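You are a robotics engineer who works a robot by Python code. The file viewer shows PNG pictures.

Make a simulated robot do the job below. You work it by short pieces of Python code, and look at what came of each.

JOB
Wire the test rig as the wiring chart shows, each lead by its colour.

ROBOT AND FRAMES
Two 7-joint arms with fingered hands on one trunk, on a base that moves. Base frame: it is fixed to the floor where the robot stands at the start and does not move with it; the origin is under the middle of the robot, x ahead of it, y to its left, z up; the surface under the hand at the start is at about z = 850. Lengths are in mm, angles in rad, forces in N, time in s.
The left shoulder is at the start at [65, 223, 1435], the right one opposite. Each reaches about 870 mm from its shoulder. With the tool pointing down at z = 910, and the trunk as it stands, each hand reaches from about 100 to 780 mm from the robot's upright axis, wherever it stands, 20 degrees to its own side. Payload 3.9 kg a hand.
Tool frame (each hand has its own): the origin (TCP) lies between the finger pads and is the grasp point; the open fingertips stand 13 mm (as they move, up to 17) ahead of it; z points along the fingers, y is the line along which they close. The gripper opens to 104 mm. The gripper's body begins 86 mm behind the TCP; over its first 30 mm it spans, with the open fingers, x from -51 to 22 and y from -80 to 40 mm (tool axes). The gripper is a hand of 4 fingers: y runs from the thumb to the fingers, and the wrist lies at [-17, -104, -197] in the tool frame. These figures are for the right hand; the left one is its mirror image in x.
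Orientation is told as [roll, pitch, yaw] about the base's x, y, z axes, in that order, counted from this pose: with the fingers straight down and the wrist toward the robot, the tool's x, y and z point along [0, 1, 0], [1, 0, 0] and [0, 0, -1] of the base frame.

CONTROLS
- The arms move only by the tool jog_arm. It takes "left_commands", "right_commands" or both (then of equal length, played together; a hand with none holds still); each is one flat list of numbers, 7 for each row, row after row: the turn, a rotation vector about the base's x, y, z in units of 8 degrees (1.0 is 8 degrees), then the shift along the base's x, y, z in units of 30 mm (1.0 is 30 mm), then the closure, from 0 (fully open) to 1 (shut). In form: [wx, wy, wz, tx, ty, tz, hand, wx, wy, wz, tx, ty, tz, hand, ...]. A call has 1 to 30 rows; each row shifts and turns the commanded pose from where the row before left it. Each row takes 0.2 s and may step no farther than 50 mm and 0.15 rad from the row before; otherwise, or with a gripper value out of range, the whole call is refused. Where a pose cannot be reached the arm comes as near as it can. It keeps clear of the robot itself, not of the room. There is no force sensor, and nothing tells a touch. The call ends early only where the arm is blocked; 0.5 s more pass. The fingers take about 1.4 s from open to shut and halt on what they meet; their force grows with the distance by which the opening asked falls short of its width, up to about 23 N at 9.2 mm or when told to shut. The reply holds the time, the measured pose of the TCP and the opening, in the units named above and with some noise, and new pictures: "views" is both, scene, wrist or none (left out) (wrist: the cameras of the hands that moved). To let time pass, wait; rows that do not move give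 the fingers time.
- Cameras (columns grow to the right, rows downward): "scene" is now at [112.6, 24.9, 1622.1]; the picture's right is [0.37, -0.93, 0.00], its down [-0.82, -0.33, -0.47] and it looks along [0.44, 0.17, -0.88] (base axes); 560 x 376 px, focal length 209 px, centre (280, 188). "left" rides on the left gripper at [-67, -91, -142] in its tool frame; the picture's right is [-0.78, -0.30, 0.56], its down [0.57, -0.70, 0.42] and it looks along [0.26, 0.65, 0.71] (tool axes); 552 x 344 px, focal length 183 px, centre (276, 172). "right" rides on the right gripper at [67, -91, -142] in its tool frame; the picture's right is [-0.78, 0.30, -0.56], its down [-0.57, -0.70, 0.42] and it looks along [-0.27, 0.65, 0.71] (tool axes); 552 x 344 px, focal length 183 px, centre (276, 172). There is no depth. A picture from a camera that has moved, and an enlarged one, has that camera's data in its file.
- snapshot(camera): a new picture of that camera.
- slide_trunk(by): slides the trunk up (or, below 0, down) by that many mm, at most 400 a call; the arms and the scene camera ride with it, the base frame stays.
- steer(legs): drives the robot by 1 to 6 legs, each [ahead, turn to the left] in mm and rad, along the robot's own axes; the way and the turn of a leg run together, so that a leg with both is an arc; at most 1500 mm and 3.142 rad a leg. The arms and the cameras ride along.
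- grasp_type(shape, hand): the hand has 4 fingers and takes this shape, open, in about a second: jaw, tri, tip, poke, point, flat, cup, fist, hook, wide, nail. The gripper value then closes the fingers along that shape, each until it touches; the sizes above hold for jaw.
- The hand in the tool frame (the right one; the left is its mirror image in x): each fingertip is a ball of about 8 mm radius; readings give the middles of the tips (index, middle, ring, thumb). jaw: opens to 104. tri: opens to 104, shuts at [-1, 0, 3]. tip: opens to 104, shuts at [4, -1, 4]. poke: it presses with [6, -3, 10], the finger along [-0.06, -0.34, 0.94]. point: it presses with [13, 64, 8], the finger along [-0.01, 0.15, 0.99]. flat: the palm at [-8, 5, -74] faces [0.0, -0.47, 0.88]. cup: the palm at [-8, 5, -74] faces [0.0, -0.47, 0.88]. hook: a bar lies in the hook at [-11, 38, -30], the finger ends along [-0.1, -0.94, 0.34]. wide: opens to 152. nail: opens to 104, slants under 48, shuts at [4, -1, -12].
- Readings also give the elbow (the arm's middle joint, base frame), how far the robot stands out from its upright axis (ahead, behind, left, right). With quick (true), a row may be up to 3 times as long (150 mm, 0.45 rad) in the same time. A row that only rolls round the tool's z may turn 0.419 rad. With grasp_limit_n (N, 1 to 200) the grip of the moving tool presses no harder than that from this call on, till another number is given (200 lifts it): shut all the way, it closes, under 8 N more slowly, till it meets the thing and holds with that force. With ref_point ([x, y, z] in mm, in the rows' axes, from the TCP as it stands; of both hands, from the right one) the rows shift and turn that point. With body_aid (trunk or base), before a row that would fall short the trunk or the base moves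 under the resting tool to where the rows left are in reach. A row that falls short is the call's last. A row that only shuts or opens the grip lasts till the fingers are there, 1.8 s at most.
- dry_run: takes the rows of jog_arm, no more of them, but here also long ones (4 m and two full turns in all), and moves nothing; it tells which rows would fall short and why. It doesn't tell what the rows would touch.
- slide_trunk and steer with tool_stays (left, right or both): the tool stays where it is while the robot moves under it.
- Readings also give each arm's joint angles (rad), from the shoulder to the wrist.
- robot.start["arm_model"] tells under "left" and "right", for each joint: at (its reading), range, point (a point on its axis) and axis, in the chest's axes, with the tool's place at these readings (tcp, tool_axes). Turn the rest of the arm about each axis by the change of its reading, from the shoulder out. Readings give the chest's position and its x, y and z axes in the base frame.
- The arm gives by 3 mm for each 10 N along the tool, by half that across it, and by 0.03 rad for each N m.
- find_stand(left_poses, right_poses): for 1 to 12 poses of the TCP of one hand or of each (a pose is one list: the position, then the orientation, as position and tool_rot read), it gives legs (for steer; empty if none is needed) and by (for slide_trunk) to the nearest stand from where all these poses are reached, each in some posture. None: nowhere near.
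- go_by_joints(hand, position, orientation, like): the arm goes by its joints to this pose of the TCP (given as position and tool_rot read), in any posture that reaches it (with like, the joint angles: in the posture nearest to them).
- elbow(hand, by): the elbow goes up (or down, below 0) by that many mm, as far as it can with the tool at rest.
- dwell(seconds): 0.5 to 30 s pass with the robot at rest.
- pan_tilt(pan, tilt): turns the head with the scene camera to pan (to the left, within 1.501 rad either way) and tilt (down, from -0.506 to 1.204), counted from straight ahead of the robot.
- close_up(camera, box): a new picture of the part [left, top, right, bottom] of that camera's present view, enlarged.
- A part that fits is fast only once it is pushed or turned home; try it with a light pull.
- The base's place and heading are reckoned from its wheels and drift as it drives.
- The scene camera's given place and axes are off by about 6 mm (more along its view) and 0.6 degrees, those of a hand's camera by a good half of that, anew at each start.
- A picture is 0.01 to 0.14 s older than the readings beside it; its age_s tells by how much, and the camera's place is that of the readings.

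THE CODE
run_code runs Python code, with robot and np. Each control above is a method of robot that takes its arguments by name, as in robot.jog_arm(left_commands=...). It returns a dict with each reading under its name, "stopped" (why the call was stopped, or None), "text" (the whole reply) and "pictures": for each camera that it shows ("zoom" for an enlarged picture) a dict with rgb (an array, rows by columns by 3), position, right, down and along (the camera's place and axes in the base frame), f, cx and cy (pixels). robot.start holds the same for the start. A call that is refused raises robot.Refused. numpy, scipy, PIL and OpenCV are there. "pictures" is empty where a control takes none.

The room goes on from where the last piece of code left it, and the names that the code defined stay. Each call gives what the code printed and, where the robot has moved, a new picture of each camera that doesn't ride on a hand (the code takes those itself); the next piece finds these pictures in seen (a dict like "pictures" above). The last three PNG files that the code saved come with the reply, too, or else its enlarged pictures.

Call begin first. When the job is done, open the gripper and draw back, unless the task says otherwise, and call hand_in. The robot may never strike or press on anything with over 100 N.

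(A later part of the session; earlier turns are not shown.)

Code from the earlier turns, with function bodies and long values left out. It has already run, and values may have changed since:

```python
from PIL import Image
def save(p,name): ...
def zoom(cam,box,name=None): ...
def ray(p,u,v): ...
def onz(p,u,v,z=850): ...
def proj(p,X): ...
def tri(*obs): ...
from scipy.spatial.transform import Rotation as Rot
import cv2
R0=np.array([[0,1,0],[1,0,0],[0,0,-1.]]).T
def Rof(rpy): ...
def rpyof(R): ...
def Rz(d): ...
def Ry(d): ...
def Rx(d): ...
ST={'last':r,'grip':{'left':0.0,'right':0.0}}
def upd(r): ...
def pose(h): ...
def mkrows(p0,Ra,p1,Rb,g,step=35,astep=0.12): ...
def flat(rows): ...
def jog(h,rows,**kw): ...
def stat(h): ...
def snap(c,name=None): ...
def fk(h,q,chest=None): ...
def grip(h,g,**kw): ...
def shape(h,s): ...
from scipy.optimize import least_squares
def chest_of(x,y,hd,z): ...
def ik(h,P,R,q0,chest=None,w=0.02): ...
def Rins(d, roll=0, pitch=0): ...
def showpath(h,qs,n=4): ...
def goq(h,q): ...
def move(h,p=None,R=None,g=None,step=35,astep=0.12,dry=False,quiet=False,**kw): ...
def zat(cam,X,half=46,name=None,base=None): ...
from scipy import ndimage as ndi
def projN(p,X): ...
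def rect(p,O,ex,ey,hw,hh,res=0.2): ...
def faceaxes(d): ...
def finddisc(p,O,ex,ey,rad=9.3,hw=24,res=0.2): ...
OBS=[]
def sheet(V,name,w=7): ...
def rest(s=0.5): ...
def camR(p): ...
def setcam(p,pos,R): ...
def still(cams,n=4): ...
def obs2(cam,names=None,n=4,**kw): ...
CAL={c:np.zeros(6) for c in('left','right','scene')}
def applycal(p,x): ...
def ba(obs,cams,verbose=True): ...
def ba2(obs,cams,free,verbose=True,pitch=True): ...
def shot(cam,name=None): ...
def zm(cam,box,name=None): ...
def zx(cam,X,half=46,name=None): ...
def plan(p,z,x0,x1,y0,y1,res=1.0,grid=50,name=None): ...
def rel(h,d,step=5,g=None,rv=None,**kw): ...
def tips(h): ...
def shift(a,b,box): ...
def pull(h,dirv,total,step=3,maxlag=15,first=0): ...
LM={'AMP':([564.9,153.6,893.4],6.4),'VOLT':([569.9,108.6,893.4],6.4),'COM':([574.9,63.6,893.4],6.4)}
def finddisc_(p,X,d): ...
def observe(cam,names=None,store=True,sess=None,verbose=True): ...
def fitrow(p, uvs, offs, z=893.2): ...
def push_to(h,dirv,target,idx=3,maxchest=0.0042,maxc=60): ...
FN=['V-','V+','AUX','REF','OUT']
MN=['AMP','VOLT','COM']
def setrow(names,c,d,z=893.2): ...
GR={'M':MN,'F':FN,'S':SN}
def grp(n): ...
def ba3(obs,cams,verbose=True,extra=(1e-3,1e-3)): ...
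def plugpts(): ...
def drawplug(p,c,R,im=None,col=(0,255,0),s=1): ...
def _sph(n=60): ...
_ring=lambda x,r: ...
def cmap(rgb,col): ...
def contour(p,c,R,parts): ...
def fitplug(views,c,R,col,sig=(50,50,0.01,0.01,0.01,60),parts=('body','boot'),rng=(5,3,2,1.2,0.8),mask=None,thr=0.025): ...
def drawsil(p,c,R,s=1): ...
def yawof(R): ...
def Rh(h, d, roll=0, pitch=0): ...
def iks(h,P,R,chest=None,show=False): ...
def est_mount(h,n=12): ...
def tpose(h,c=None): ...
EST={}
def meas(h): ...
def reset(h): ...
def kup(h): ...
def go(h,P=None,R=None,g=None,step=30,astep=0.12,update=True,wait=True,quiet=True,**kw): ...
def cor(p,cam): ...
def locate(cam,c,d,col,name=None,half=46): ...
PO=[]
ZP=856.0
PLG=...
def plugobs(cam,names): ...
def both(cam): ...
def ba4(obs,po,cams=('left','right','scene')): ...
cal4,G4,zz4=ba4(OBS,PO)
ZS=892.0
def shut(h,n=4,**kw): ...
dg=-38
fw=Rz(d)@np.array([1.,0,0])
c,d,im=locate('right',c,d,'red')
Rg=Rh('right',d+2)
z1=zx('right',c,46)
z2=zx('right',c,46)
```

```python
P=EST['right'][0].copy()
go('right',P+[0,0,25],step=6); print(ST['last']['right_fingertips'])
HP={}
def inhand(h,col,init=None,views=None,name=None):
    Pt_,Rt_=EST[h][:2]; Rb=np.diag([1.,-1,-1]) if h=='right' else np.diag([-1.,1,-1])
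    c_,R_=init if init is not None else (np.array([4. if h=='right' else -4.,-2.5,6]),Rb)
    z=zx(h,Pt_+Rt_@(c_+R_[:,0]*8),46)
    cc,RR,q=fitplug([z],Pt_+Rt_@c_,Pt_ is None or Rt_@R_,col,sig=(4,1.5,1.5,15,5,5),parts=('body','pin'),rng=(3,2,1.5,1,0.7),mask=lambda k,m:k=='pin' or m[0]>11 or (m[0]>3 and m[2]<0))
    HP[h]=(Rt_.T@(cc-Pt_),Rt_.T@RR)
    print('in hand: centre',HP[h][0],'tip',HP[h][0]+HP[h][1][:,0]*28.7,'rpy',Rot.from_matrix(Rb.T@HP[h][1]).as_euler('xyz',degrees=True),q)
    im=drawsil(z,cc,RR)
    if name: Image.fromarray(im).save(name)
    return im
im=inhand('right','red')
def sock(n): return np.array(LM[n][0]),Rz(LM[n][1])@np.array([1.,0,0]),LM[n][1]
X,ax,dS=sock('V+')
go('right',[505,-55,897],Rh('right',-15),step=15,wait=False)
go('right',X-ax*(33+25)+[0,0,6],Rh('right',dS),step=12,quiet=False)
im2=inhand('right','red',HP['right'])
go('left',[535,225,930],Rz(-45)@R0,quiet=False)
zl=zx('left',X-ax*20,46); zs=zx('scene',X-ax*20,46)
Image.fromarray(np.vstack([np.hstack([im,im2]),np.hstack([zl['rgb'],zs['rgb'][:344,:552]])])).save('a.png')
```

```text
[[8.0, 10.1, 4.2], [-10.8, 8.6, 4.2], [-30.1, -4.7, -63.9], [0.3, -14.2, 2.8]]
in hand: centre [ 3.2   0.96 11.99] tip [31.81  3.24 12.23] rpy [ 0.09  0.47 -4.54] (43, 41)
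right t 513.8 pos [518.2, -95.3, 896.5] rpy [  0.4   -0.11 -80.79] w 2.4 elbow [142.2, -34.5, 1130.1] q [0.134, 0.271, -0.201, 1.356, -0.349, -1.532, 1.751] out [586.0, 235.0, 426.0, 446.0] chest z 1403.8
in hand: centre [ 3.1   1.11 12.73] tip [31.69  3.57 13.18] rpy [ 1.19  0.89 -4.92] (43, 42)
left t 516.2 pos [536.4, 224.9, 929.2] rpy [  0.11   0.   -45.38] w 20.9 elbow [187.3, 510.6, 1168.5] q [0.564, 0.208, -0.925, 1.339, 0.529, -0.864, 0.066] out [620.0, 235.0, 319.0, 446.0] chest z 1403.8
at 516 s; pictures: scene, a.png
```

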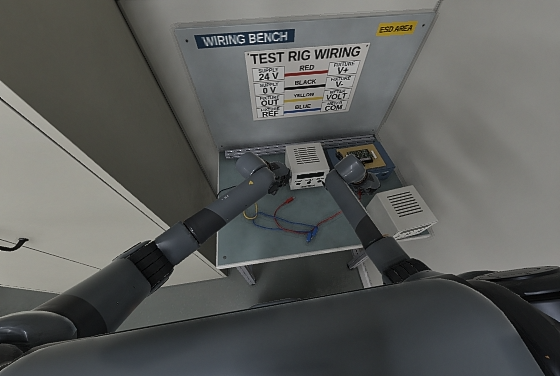

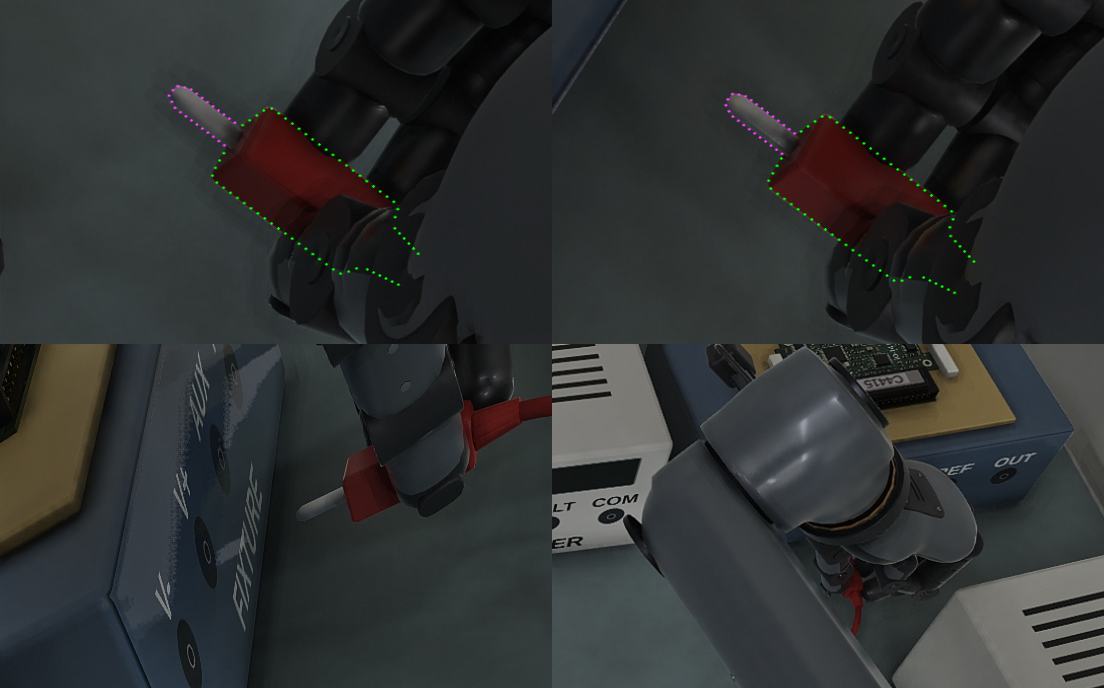

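```python
def tie(p,n,verbose=True):
    # shift the view so that socket n appears where the model has it
    X,ax,dS=sock(n); f=finddisc(p,X,*faceaxes(dS),rad=9.0,hw=18)
    o,d=ray(p,*f['uv']); e=(X-o)-d*((X-o)@d)
    if verbose: print(' tie',n,'shift',e,'r %.2f sc %.2f rms %.2f'%(f['r'],f['score'],f['rms']))
    q=dict(p); q['position']=p['position']+e; return q,f
MASK=lambda k,m:k=='pin' or m[0]>12.5 
def plug2(h,col,n,obs='left',name='a.png',tien=None):
    Pt_,Rt_=EST[h][:2]; c_,R_=HP[h]; cw=Pt_+Rt_@c_; Rw=Rt_@R_; X,ax,dS=sock(n)
    zo=zx(h,cw+Rw[:,0]*8,46); zl=zx(obs,(cw+Rw[:,0]*20+X)/2,46); zl,f=tie(zl,tien or n)
    cc,RR,q=fitplug([zo,zl],cw,Rw,col,sig=(8,8,8,15,8,8),parts=('body','pin'),rng=(4,3,2,1.5,1,0.7),mask=MASK)
    HP[h]=(Rt_.T@(cc-Pt_),Rt_.T@RR); tip=cc+RR[:,0]*28.7; S=Rz(dS)
    print(' centre(tool)',HP[h][0],'tip-socket (along,left,up)',S.T@(tip-X),'rpy',Rot.from_matrix(S.T@RR).as_euler('xyz',degrees=True),q)
    a=drawsil(zo,cc,RR); b=drawsil(zl,cc,RR); u,v=projN(zl,X); cv2.drawMarker(b,(int(u),int(v)),(255,255,0),0,8)
    Image.fromarray(np.hstack([a,b])).save(name)
    return cc,RR,zo,zl
HP['right']=(np.array([3.5,-2.3,6.5]),HP['right'][1])
cc,RR,zo,zl=plug2('right','red','V+')
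```

```text
tie V+ shift [ 0.01 -0.48  0.89] r 9.06 sc 0.82 rms 0.17
 centre(tool) [ 4.73 -2.04  7.6 ] tip-socket (along,left,up) [-25.22  -0.69  -2.9 ] rpy [-3.1   1.43 -5.81] (68, 62)
at 516 s; pictures: a.png
```

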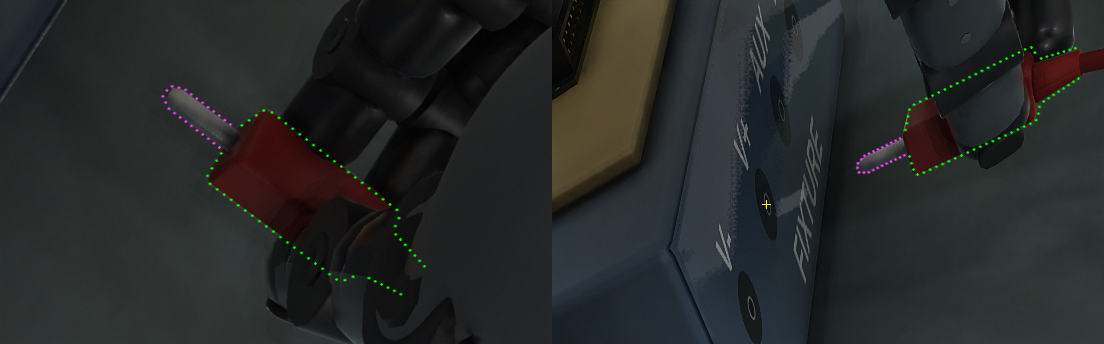

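```python
def aim(h,n,gap,off=(0,0),frac=1.0,step=4,rot=True):
    X,ax,dS=sock(n); Pt_,Rt_=EST[h][:2]; c_,R_=HP[h]; a=Rt_@R_[:,0]
    rv=np.cross(a,ax)*frac*rot; Rn=Rot.from_rotvec(rv).as_matrix()@Rt_
    tipt=c_+R_[:,0]*28.7; T=X-ax*gap+Rz(dS)@np.array([0,off[0],off[1]])
    return go(h,T-Rn@tipt,Rn,step=step,astep=0.04)
aim('right','V+',3.5,frac=0.75)
cc,RR,zo,zl=plug2('right','red','V+')
def crop(p,X,w=60,h=45,s=5,mark=None):
    u,v=projN(p,X); M=np.array([[s,0,w*s-(u-0.5)*s],[0,s,h*s-(v-0.5)*s]],float)
    return cv2.warpAffine(np.asarray(p['rgb']),M,(2*w*s,2*h*s),flags=cv2.INTER_CUBIC)
Image.fromarray(crop(zl,X-ax*8)).save('b.png')
```

```text
tie V+ shift [ 0.03 -0.41  0.79] r 9.08 sc 0.73 rms 0.33
 centre(tool) [ 5.17 -4.07  4.46] tip-socket (along,left,up) [-3.61 -0.32 -0.78] rpy [30.12  7.92 -6.54] (54, 44)
at 518 s; pictures: scene, a.png, b.png
```

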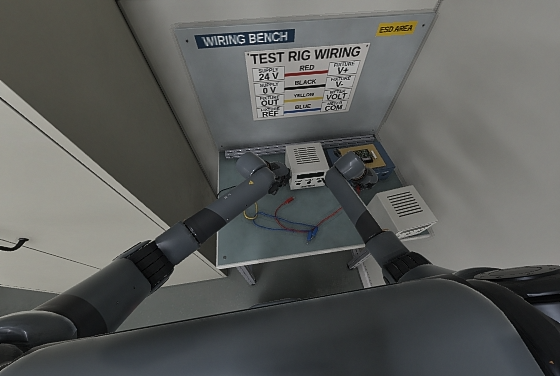

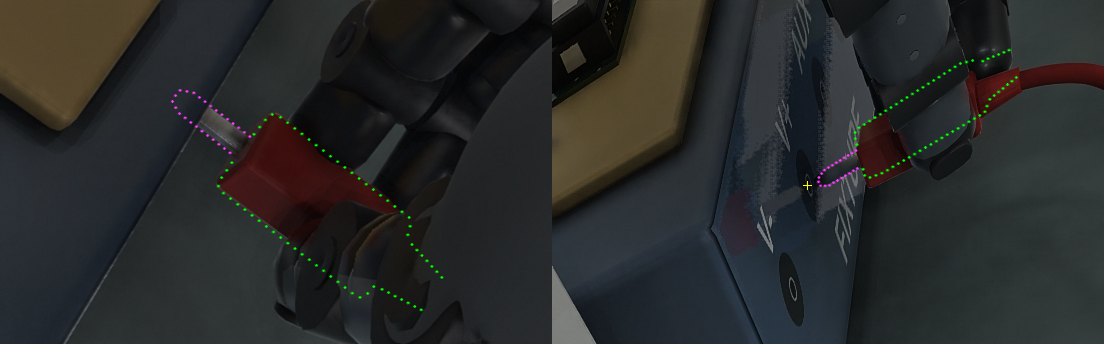

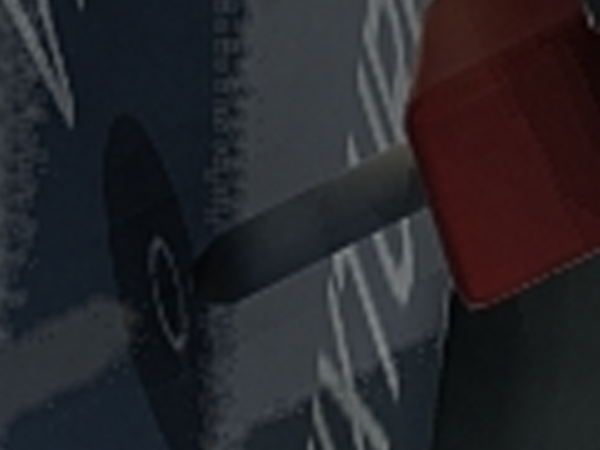

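```python
Rb=np.diag([1.,-1,-1])
HP['right']=(np.array([4.73,-2.04,7.6]),Rb@Rot.from_euler('xyz',[-3.1,1.43,-5.81],degrees=True).as_matrix())
def bright(im,g=1.8): return (255*(np.asarray(im)/255.)**(1/g)).astype(np.uint8)
def pushin(h,n,steps,obs='left',name='a.png'):
    X,ax,dS=sock(n); ims=[]
    for s in steps:
        if s: go(h,EST[h][0]+ax*s,step=1.0,update=False)
        m,Rm=meas(h); lag=Rz(dS).T@(m-EST[h][0]); tipc=Rz(dS).T@(EST[h][0]+EST[h][1]@(HP[h][0]+HP[h][1][:,0]*28.7)-X)
        T=np.array(ST['last'][h+'_fingertips'])
        print('cmd depth %.1f'%tipc[0],'lag',lag,'rot',np.degrees(Rot.from_matrix(Rm@EST[h][1].T).as_rotvec()),'chest',ST['last']['chest axes'][0][2],T[[0,1,3],:2].tolist())
        zl=zx(obs,X-ax*12,46); im=bright(crop(zl,X-ax*12,75,50,2),1.5); cv2.putText(im,'%.1f'%tipc[0],(5,18),0,0.6,(255,255,0),1); ims.append(im)
        if lag[0]<-7: break
    sheet(ims,name,min(4,len(ims)))
pushin('right','V+',[0,2,2,2,2,2,2,2])
```

```text
cmd depth -3.4 lag [ 0.11  0.12 -0.12] rot [-0.1   0.08 -0.02] chest -0.0002 [[7.7, 9.6], [-10.8, 8.6], [0.3, -14.2]]
cmd depth -1.4 lag [-0.09  0.2  -0.1 ] rot [-0.07  0.06  0.02] chest -0.0002 [[7.7, 9.6], [-10.8, 8.6], [0.3, -14.2]]
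cmd depth 0.6 lag [-0.01 -0.38  0.03] rot [-0.07  0.13 -0.  ] chest -0.0001 [[7.7, 9.6], [-10.8, 8.6], [0.3, -14.2]]
cmd depth 2.6 lag [ 0.4  -0.38 -1.  ] rot [-0.08  0.1   0.04] chest 0.0001 [[7.7, 9.6], [-10.8, 8.6], [-1.5, -13.3]]
cmd depth 4.6 lag [-1.04 -0.14 -0.18] rot [-0.07  0.21 -0.03] chest 0.0004 [[7.7, 9.6], [-10.8, 8.6], [-1.5, -13.3]]
cmd depth 6.6 lag [ 0.13 -0.59  0.12] rot [-0.22  0.15 -0.09] chest 0.0003 [[7.7, 9.6], [-10.8, 8.6], [-1.5, -13.3]]
cmd depth 8.6 lag [-1.63 -0.28 -0.17] rot [-0.16  0.2  -0.03] chest 0.0006 [[7.7, 9.6], [-11.4, 7.2], [0.2, -13.7]]
cmd depth 10.6 lag [-2.66 -1.06  0.4 ] rot [-0.17  0.37 -0.09] chest 0.0011 [[7.7, 9.6], [-11.4, 7.2], [0.2, -13.7]]
at 528 s; pictures: scene, a.png
```

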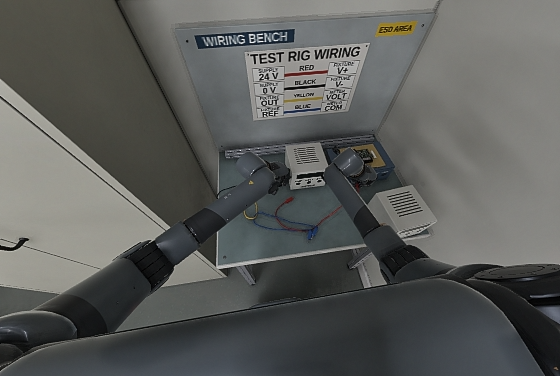

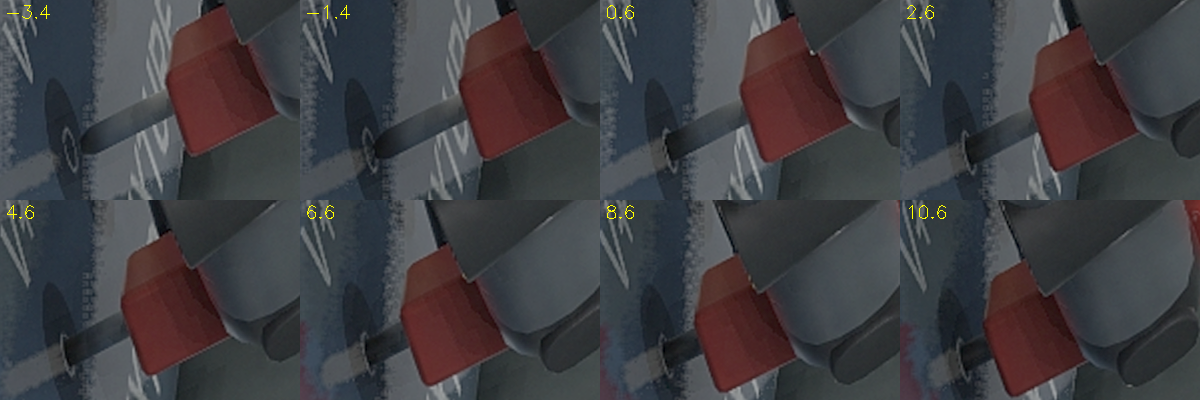

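```python
def pushin(h,n,steps,obs='left',name='a.png',maxchest=0.0026):
    X,ax,dS=sock(n); ims=[]
    for s in steps:
        if s: go(h,EST[h][0]+ax*s,step=1.0,update=False)
        m,Rm=meas(h); lag=Rz(dS).T@(m-EST[h][0]); tipc=Rz(dS).T@(EST[h][0]+EST[h][1]@(HP[h][0]+HP[h][1][:,0]*28.7)-X)
        T=np.array(ST['last'][h+'_fingertips']); ch=ST['last']['chest axes'][0][2]
        print('cmd depth %.1f'%tipc[0],'lag',lag,'rot',np.degrees(Rot.from_matrix(Rm@EST[h][1].T).as_rotvec()),'chest',ch,T[[0,1,3],:2].tolist())
        zl=zx(obs,X-ax*12,46); im=bright(crop(zl,X-ax*12,75,60,2),1.5); cv2.putText(im,'%.1f'%tipc[0],(5,18),0,0.6,(255,255,0),1); ims.append(im)
        if lag[0]<-9 or ch>maxchest: break
    sheet(ims,name,min(4,len(ims)))
pushin('right','V+',[2,2,2,1.5,1.5,1.5])
z=zx('left',X,46); Image.fromarray(bright(z['rgb'],1.5)).save('b.png')
```

```text
cmd depth 12.6 lag [-3.35 -1.74  1.12] rot [-0.18  0.42 -0.05] chest 0.0014 [[7.2, 9.2], [-11.4, 7.2], [-0.6, -14.5]]
cmd depth 14.6 lag [-4.5  -1.67  0.21] rot [ 0.14  0.38 -0.3 ] chest 0.0018 [[7.2, 9.2], [-11.4, 7.2], [-0.6, -14.5]]
cmd depth 16.6 lag [-3.32 -0.98 -1.02] rot [ 0.17  0.12 -0.33] chest 0.0017 [[7.3, 8.1], [-11.4, 7.2], [-0.6, -14.5]]
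cmd depth 18.1 lag [-4.52 -1.03 -0.78] rot [ 0.18  0.17 -0.39] chest 0.0018 [[7.3, 8.1], [-11.4, 7.2], [-0.6, -14.5]]
cmd depth 19.6 lag [-5.46 -2.15 -0.54] rot [ 0.16  0.24 -0.5 ] chest 0.0023 [[7.3, 8.1], [-11.4, 7.2], [-0.6, -14.5]]
cmd depth 21.1 lag [-6.78 -2.25 -0.51] rot [ 0.2   0.28 -0.56] chest 0.0027 [[7.3, 8.1], [-11.4, 7.2], [-0.6, -14.5]]
at 535 s; pictures: scene, a.png, b.png
```

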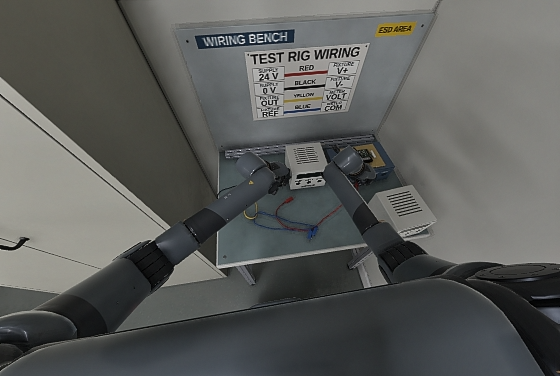

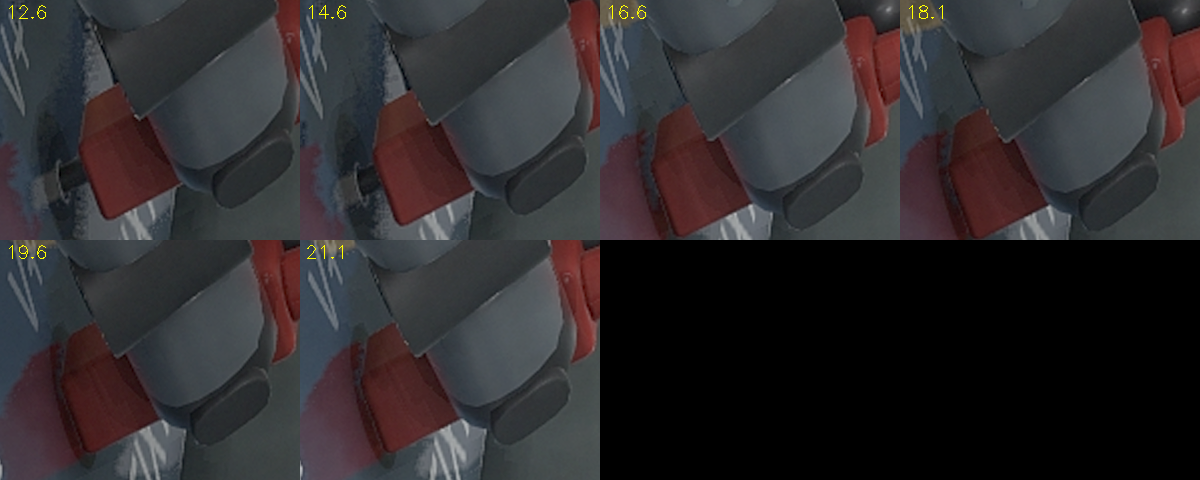

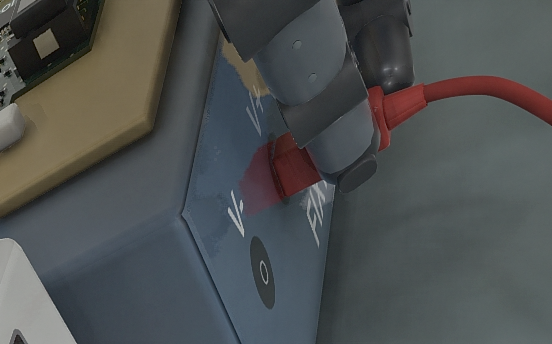

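```python
def release(h,n,back=None,obs='left',name='a.png',gopen=0.76):
    X,ax,dS=sock(n); ims=[]
    def pic(t):
        zl=zx(obs,X-ax*12,46); im=bright(crop(zl,X-ax*12,75,60,2),1.5); cv2.putText(im,t,(5,18),0,0.6,(255,255,0),1); ims.append(im)
    lag=(EST[h][0]-meas(h)[0])@ax if back is None else back
    go(h,EST[h][0]-ax*lag,step=1.5,update=False); print('unloaded chest',ST['last']['chest axes'][0][2],meas(h)[0]-EST[h][0]); pic('unloaded')
    go(h,EST[h][0]-ax*1.5,step=1,update=False); print('pull chest',ST['last']['chest axes'][0][2],meas(h)[0]-EST[h][0]); pic('pull')
    go(h,EST[h][0]+ax*1.0,step=1,update=False)
    grip(h,gopen); rest(); pic('open')
    go(h,EST[h][0]-ax*3+[0,0,12],step=3,wait=False,update=False)
    go(h,EST[h][0]-ax*6+[0,0,70],step=12); pic('clear')
    sheet(ims,name,4)
release('right','V+',6.8)
z=zx('left',X,46); Image.fromarray(bright(z['rgb'],1.5)).save('b.png')
go('right',[480,-130,1060],Rz(-30)@R0)
zs=zm('scene',[205,130,385,280],'c.png')
```

```text
unloaded chest 0.0005 [-0.82 -1.52 -0.35]
pull chest 0.0002 [ 0.5  -1.25 -0.31]
grip 0.76 w 29.2 [[9.3, 24.6, 3.9], [-11.1, 20.4, 4.4], [-30.3, -6.6, -54.1], [0.0, -20.5, 3.7]]
at 547 s; pictures: scene, a.png, b.png, c.png
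```

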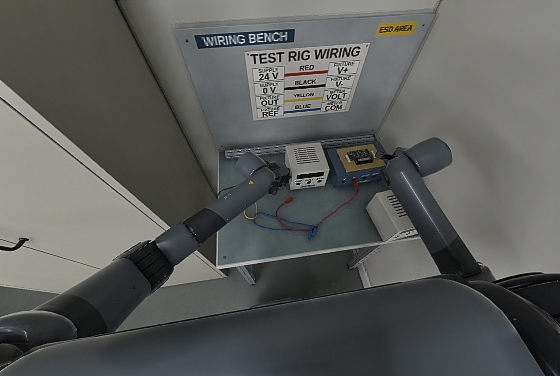

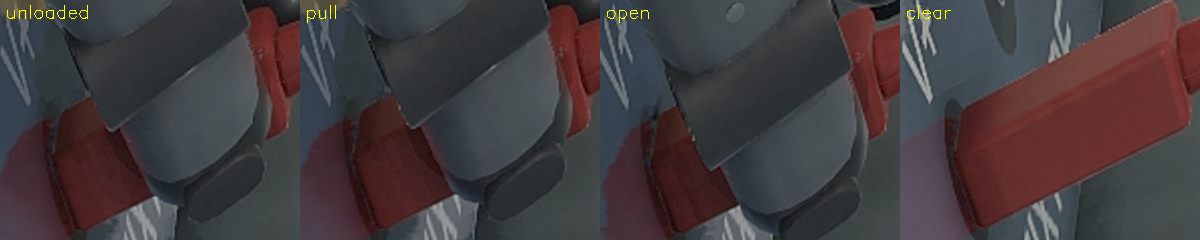

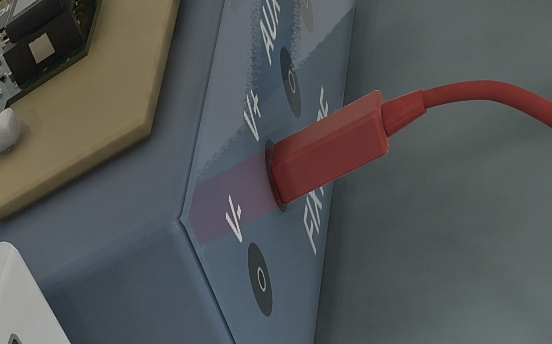

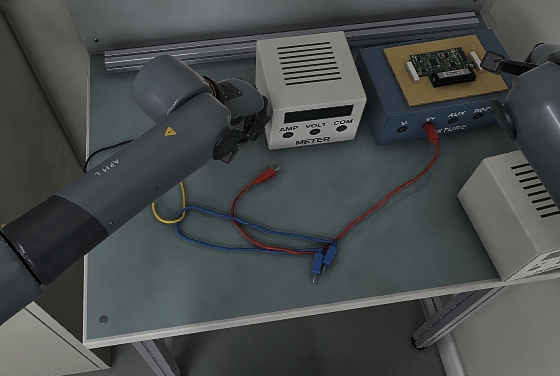

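```python
def seated(n,col,cam='left',name=None):
    X,ax,dS=sock(n); z=zx(cam,X-ax*15,46)
    others=[m for m in GR[grp(n)] if m!=n]; 
    best=None
    for m in others:
        u,v=projN(z,sock(m)[0])
        if 30<u<520 and 35<v<310:
            q,f=tie(z,m,False)
            if f['score']>0.6 and (best is None or f['score']>best[1]['score']): best=(q,f,m)
    if best: z=best[0]
    res=[fitplug([z],X-ax*15.3,Rz(dS)@Rx(ro),col,sig=(5,0.3,0.3,20,2,2),rng=(3,2,1.2,0.8)) for ro in (-30,0,30)]
    cc,RR,q=max(res,key=lambda t:t[2][1])
    print(n,col,'tie',best[2] if best else None,'shoulder-socket',Rz(dS).T@(cc+RR[:,0]*15-X),'rpy',Rot.from_matrix(Rz(dS).T@RR).as_euler('xyz',degrees=True),q)
    im=drawsil(z,cc,RR)
    if name: Image.fromarray(bright(im,1.4)).save(name)
    return im
seated('V+','red',name='b.png')
go('left',[400,420,1040],Rz(-30)@R0)
def survey(name='a.png',box=(205,130,385,280),ext=(230,760,-300,520),res=0.8):
    zs=zm('scene',list(box)); plan(zs,ZP,*ext,res,name=name); return zs
zs=survey()
z=zx('scene',[400,120,856],46,'c.png')
```

```text
V+ red tie AUX shoulder-socket [ 0.94 -0.12 -0.1 ] rpy [48.8   0.46 -0.26] (64, 61)
at 549 s; pictures: scene, b.png, a.png, c.png
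```

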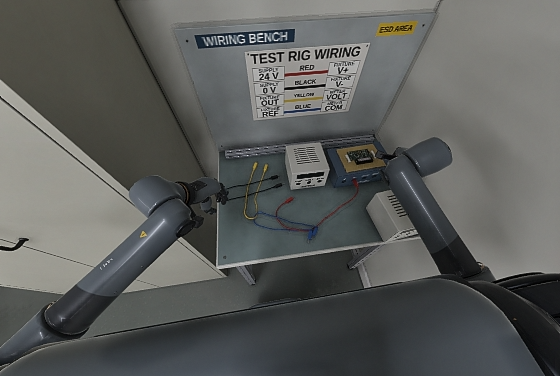

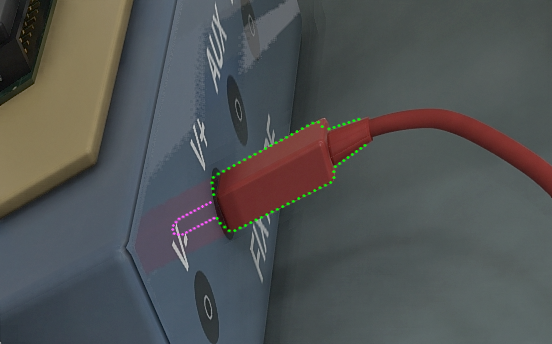

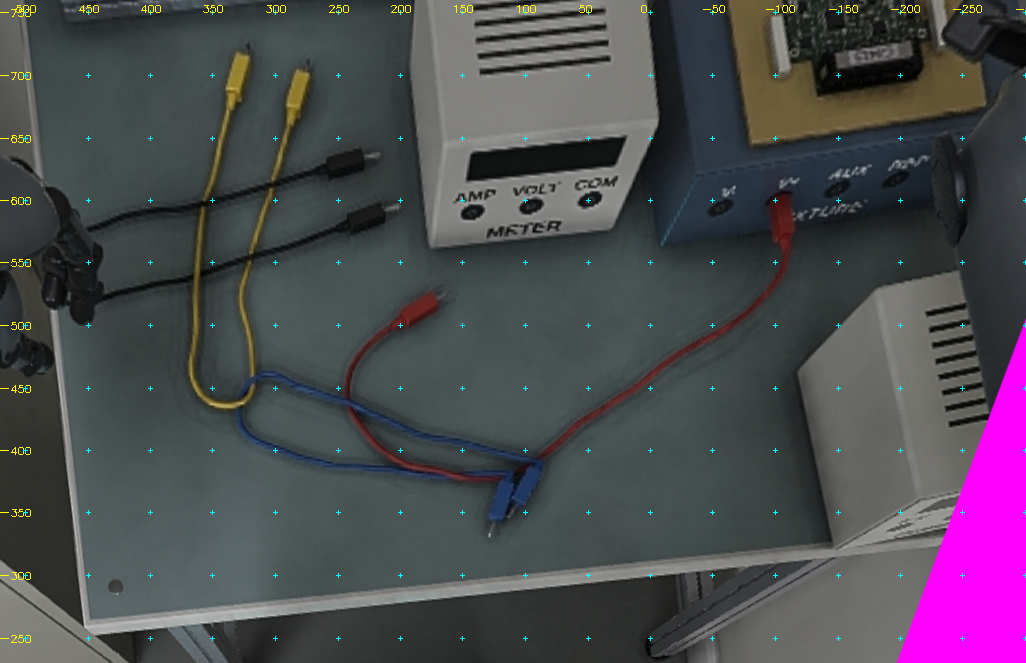

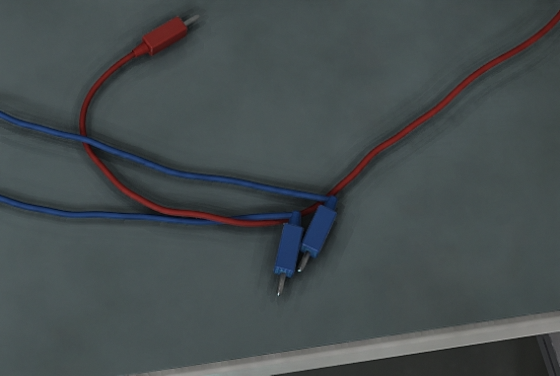

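```python
def cordat(cam,c,col,rad=18,name=None,z=852.3):
    p=zx(cam,[c[0],c[1],z],46); res=0.25
    im=rect(p,[c[0],c[1],z],[0,-1.,0],[-1.,0,0],40,40,res); m=cmap(im,col)
    yy,xx=np.mgrid[:m.shape[0],:m.shape[1]]; X=c[0]+40-yy*res; Y=c[1]+40-xx*res; ins=np.hypot(X-c[0],Y-c[1])<rad
    ok=~((im[...,0]>250)&(im[...,1]<5)); bg=np.median(m[ok]); th=(bg+np.percentile(m[ins&ok],97))/2
    lab,n=ndi.label((m>th)&ins&ok); k=1+np.argmax(ndi.sum(lab>0,lab,range(1,n+1))); Q=np.c_[X[lab==k],Y[lab==k]]
    mu=Q.mean(0); u=np.linalg.svd(Q-mu,full_matrices=False)[2][0]; pt=mu+u*((np.array(c[:2])-mu)@u); d=np.degrees(np.arctan2(u[1],u[0]))
    im=im.copy(); im[(lab==k)&~ndi.binary_erosion(lab==k)]=(0,255,0)
    if name: Image.fromarray(bright(im,1.3)).save(name)
    print('cord',pt,round(d,1),'width',len(Q)*res*res/(2*rad)); return pt,d
grip('left',0.8)
go('left',[425,200,930],Rz(-17)@R0,quiet=False)
pt,dc=cordat('left',[413,165],'blue',name='a.png')
z=zx('left',[375,110,856],46,'b.png')
```

```text
grip 0.8 w 20.9 [[-8.3, 18.0, 4.1], [11.0, 18.5, 3.8], [30.5, -7.0, -54.3], [-0.3, -19.4, 4.1]]
left t 552.5 pos [427.4, 198.8, 929.7] rpy [  0.23   0.46 -17.25] w 20.9 elbow [105.1, 506.6, 1128.2] q [0.272, 0.194, -1.093, 1.621, -0.147, -1.11, 0.855] out [517.0, 235.0, 315.0, 487.0] chest z 1404.2
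cord [409.72 165.57] 80.2 width 4.182291666666667
at 553 s; pictures: scene, a.png, b.png
```

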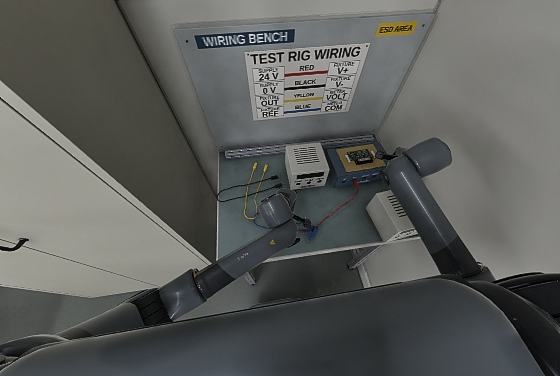

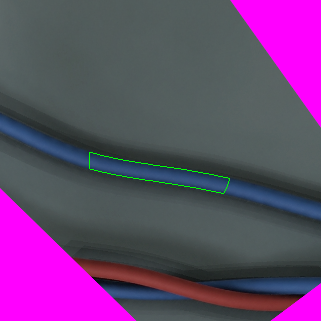

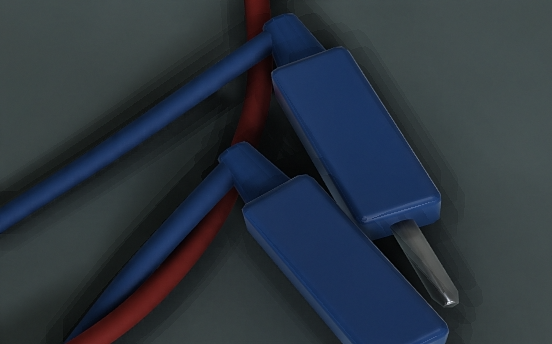

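```python
grip('left',0.84)
Rc=Rh('left',dc-180)
go('left',[412,163,875],Rc,step=12)
pt,dc=cordat('left',[409,155],'blue',rad=10,name='c.png')
go('left',[412,163,866],Rc,step=4)
for zt in (863.5,862.5,861.5):
    go('left',[412,163,zt],step=2,update=False); print(zt,meas('left')[0],ST['last']['chest axes'][0][2],ST['last']['left_fingertips'])
z1=zx('left',[410,163,854],46)
shut('left',5)
z2=zx('left',[410,163,854],46)
go('left',[412,163,885],step=4); print(ST['last']['left_fingertips'])
z3=zx('left',[410,163,870],46); z4=zx('scene',[400,140,870],46)
Image.fromarray(bright(np.vstack([np.hstack([z1['rgb'],z2['rgb']]),np.hstack([z3['rgb'],z4['rgb'][:344,:552]])]),1.3)).save('a.png')
```

```text
grip 0.84 w 16.1 [[-7.9, 14.3, 2.9], [11.2, 11.7, 2.1], [29.9, -7.1, -56.5], [-0.5, -9.1, 1.3]]
cord [408.41 155.11] -100.9 width 4.29375
863.5 [412.18 164.76 864.12] -0.0001 [[-7.9, 15.9, 3.6], [11.4, 16.4, 4.0], [29.5, -7.3, -54.7], [0.2, -17.1, 3.8]]
862.5 [411.9  163.99 863.43] -0.0001 [[-7.9, 15.9, 3.6], [11.4, 16.4, 4.0], [29.5, -7.3, -54.7], [0.2, -17.1, 3.8]]
861.5 [411.91 163.81 863.29] 0.0001 [[-7.9, 15.9, 3.6], [11.4, 16.4, 4.0], [29.5, -7.3, -54.7], [0.2, -17.1, 3.8]]
  shut 561.0 0.1 [[-7.4, 6.7, 5.1], [10.9, 6.3, 3.4], [-0.1, -11.6, 3.8]]
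  shut 562.1 0.1 [[-6.2, 2.4, 2.8], [10.9, 1.3, 3.0], [0.1, -1.4, 2.5]]
  shut 562.9 0.1 [[-6.2, 2.4, 2.8], [10.9, 1.3, 3.0], [0.1, -1.4, 2.5]]
[[-6.2, 2.4, 2.8], [10.9, 1.3, 3.0], [29.8, -3.7, -64.7], [1.6, -1.1, 0.6]]
at 565 s; pictures: scene, c.png, a.png
```

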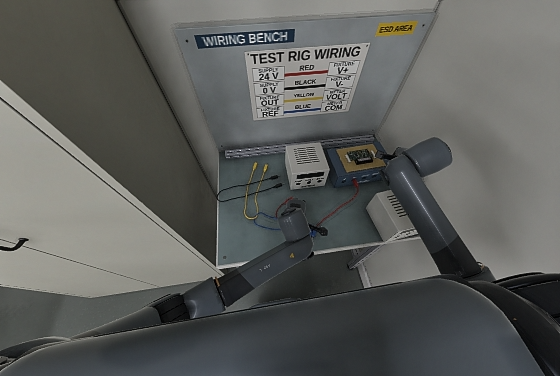

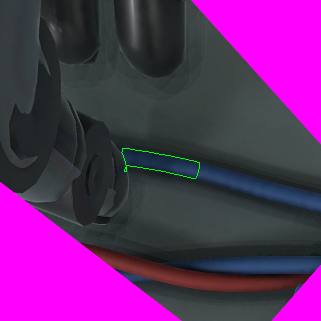

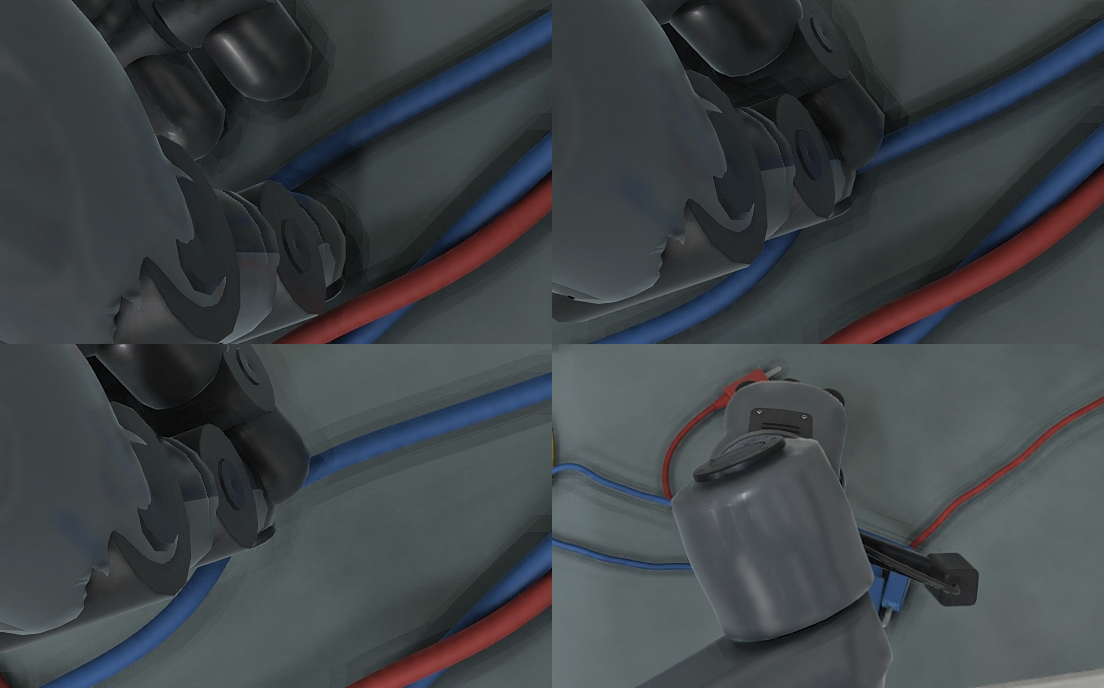

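```python
go('left',[440,170,915],step=10,wait=False)
go('left',[455,200,965],step=12)
z1=zx('scene',[410,150,870],60)
go('left',[440,280,1010],step=12,wait=False)
go('left',[420,350,1015],Rz(-30)@R0,step=12,quiet=False)
rest(1)
z2=zx('scene',[410,250,900],90)
Image.fromarray(np.hstack([z1['rgb'],z2['rgb']])).save('b.png')
zs=survey()
```

```text
left t 572.9 pos [419.0, 349.8, 1014.4] rpy [ -0.06   0.23 -29.51] w 0.1 elbow [87.0, 658.8, 1192.7] q [0.258, 0.759, -0.895, 2.154, 0.347, -1.077, 0.543] out [517.0, 235.0, 476.0, 486.0] chest z 1405.3
at 574 s; pictures: scene, b.png, a.png
```

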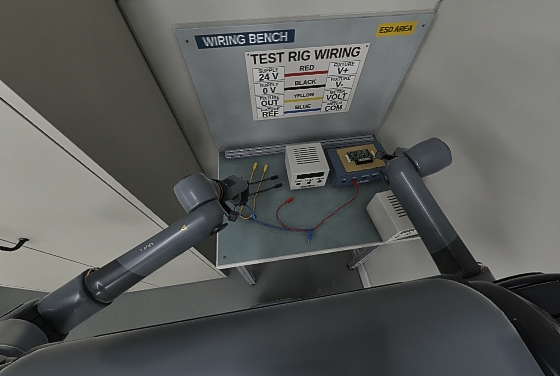

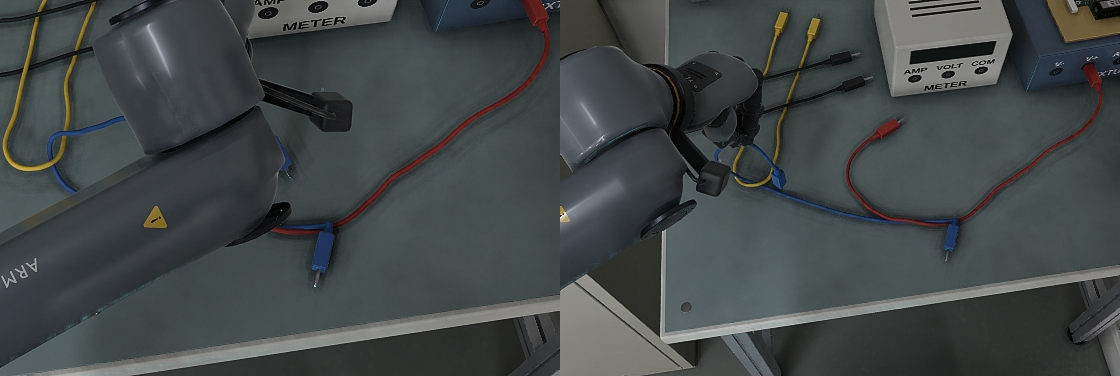

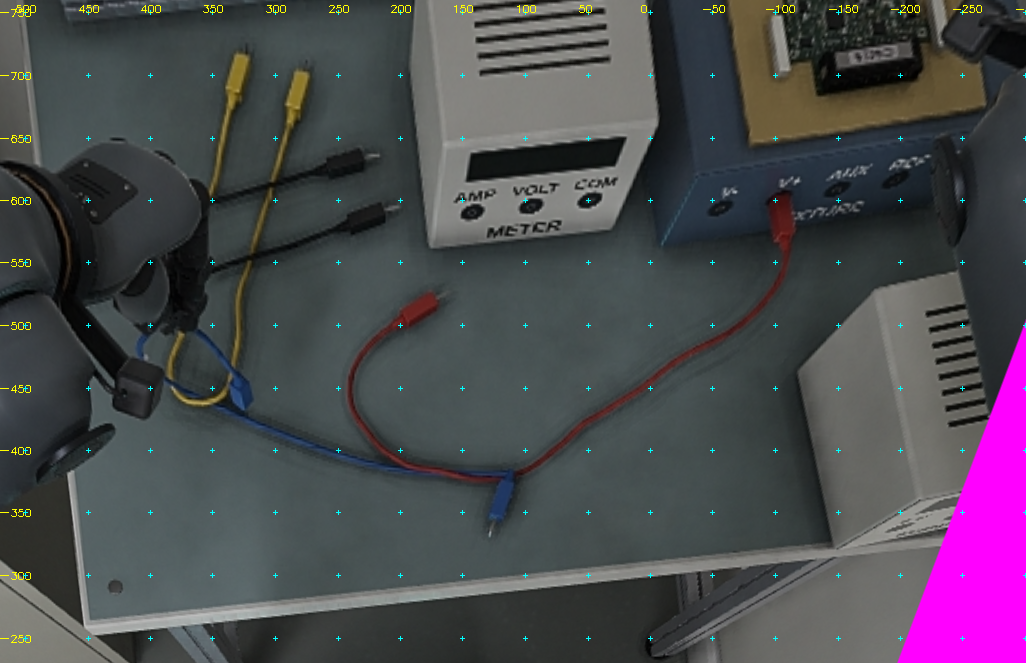

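```python
z1=zx('scene',[440,360,856],46,'a.png'); z2=zx('left',[430,360,880],80,'b.png'); z3=zx('right',[430,360,880],46,'c.png')
```

```text
at 574 s; pictures: a.png, b.png, c.png
```

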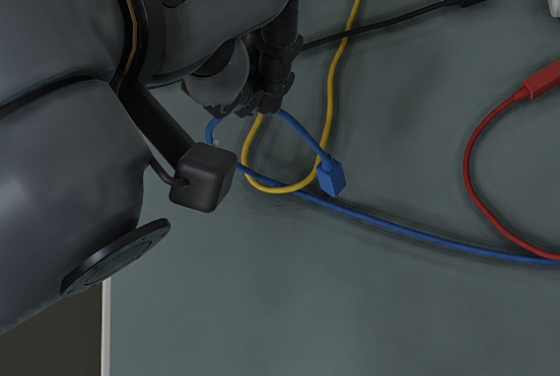

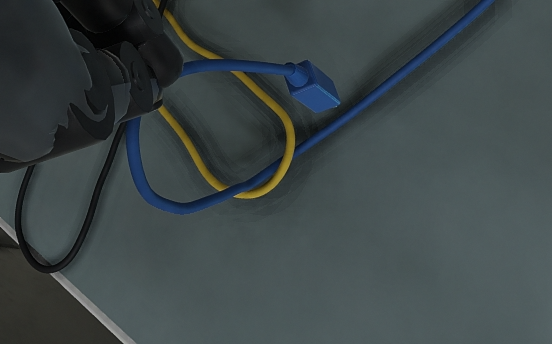

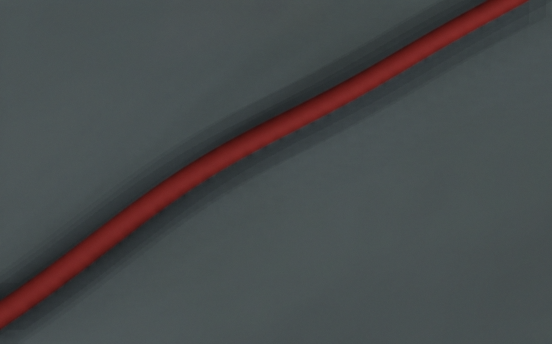

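```python
grip('right',0.82)
go('right',[450,20,1030],Rz(30)@R0)
go('right',[465,190,940],Rh('right',-35+180),step=20,quiet=False)
pt,dc=cordat('right',[480,229],'red',rad=12,name='c.png')
def pickcord(h,pt,heading,col,name='a.png',lift=25):
    Rc=Rh(h,heading)
    go(h,[pt[0],pt[1],885],Rc,step=12,wait=False)
    go(h,[pt[0],pt[1],866],Rc,step=5)
    go(h,[pt[0],pt[1],862.2],step=2,update=False); print(meas(h)[0])
    z1=zx(h,[pt[0],pt[1],854],46)
    shut(h,5)
    go(h,[pt[0],pt[1],862+lift],step=4); print(ST['last'][h+'_fingertips'])
    z3=zx(h,[pt[0],pt[1],854+lift],46)
    Image.fromarray(bright(np.hstack([z1['rgb'],z3['rgb']]),1.3)).save(name)
print(dc)
```

```text
grip 0.82 w 20.0 [[8.6, 17.2, 3.7], [-11.6, 16.0, 3.2], [-30.7, -6.5, -55.2], [-0.1, -13.0, 1.6]]
right t 581.2 pos [464.9, 190.3, 939.4] rpy [ 0.29 -0.06 55.18] w 19.2 elbow [140.2, -119.0, 1167.7] q [0.122, 0.63, -0.667, 1.902, 0.634, -0.929, -0.112] out [545.0, 235.0, 477.0, 456.0] chest z 1405.3
cord [480.04 229.06] 144.4 width 4.385416666666667
144.3597116397674
at 581 s; pictures: scene, c.png
```

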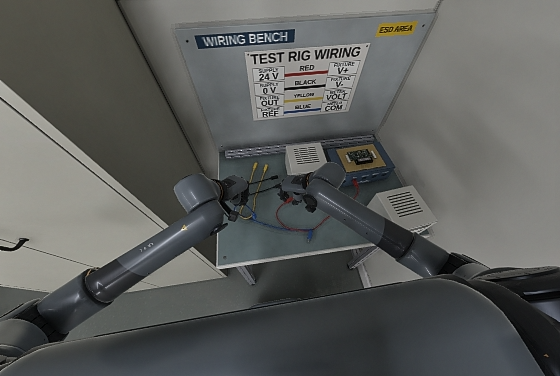

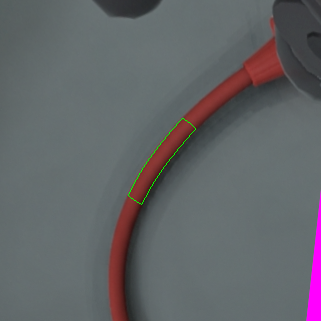

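```python
pickcord('right',pt,144.4,'red')
go('right',[440,200,960],step=12,wait=False)
go('right',[380,150,1010],step=12)
z1=zx('scene',[380,120,900],70)
go('right',[320,90,990],Rh('right',160),step=12,quiet=False)
z2=zx('scene',[380,120,900],70)
z3=zx('right',[370,110,880],90)
Image.fromarray(np.hstack([z1['rgb'],z2['rgb']])).save('b.png'); save(z3,'c.png')
```

```text
[479.48 229.79 862.99]
  shut 586.5 4.4 [[8.2, 11.1, 3.5], [-11.1, 7.8, 3.7], [-0.1, -15.9, 4.1]]
  shut 587.6 0.0 [[7.3, -1.6, 2.1], [-10.7, -1.1, 4.2], [-1.2, -5.7, 3.4]]
  shut 588.6 0.0 [[7.3, -1.6, 2.1], [-10.7, -1.1, 4.2], [-1.2, -5.7, 3.4]]
[[6.7, -2.2, 2.3], [-10.9, 0.3, 4.0], [-29.6, -3.8, -65.1], [-2.1, -3.6, 3.3]]
right t 598.0 pos [319.9, 90.8, 990.1] rpy [ 0.17 -0.11 70.02] w 0.0 elbow [35.9, -228.7, 1265.6] q [-0.372, 1.101, -0.403, 2.412, 0.958, -0.833, -0.424] out [516.0, 235.0, 476.0, 554.0] chest z 1403.7
at 598 s; pictures: scene, a.png, b.png, c.png
```

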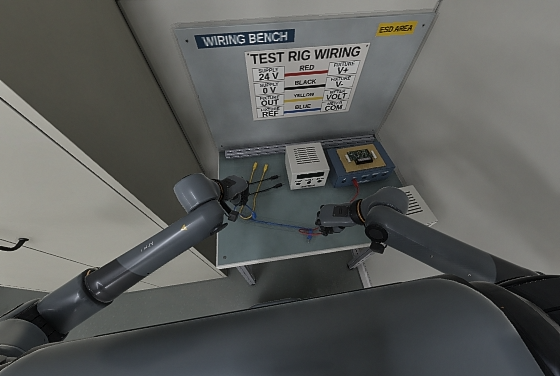

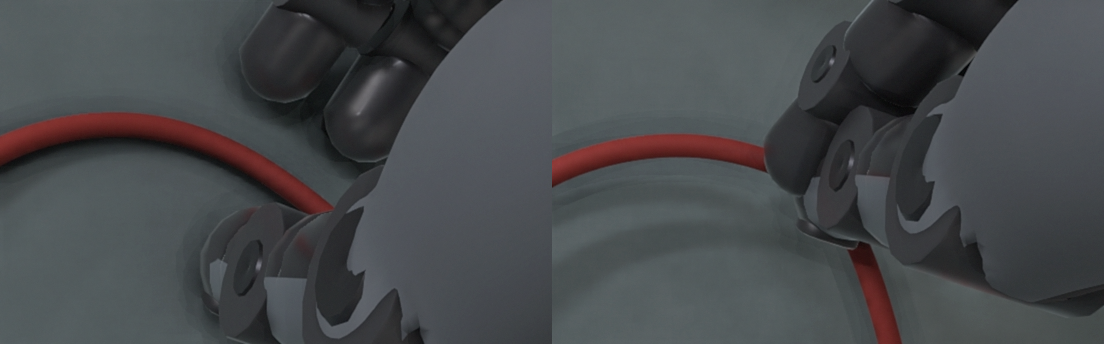

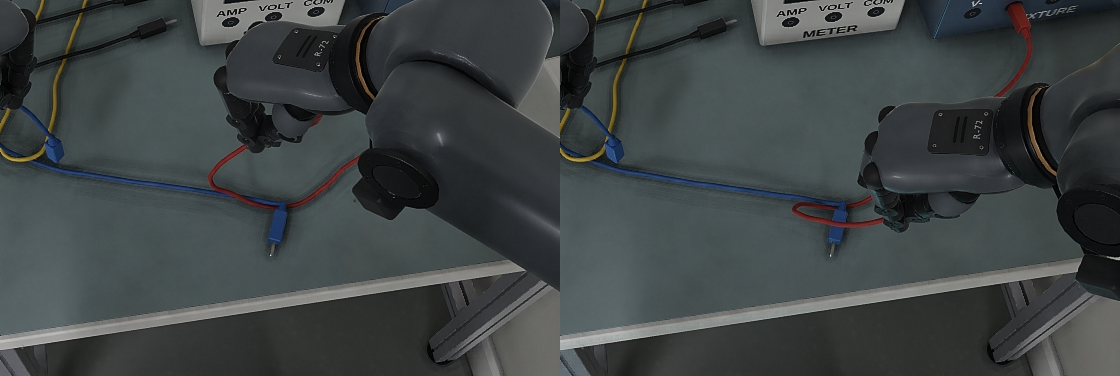

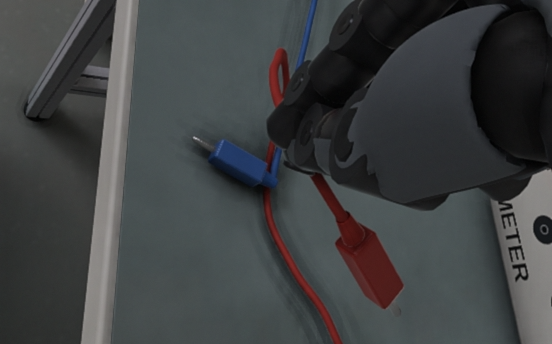

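```python
go('right',[290,50,985],Rh('right',165),step=10,wait=False)
go('right',[300,-10,975],Rh('right',175),step=10)
z1=zx('scene',[380,60,900],70)
go('right',[390,-25,965],Rh('right',185),step=10,quiet=False)
z2=zx('scene',[380,60,900],70)
z3=zx('right',[400,20,880],90)
Image.fromarray(np.hstack([z1['rgb'],z2['rgb']])).save('b.png'); save(z3,'c.png')
```

```text
right t 604.7 pos [391.3, -26.4, 965.1] rpy [ 0.23  0.23 95.11] w 0.0 elbow [106.4, -233.9, 1286.8] q [-0.073, 1.194, -0.339, 1.934, 1.698, -1.114, -1.316] out [516.0, 235.0, 476.0, 565.0] chest z 1404.6
at 605 s; pictures: scene, b.png, c.png
```

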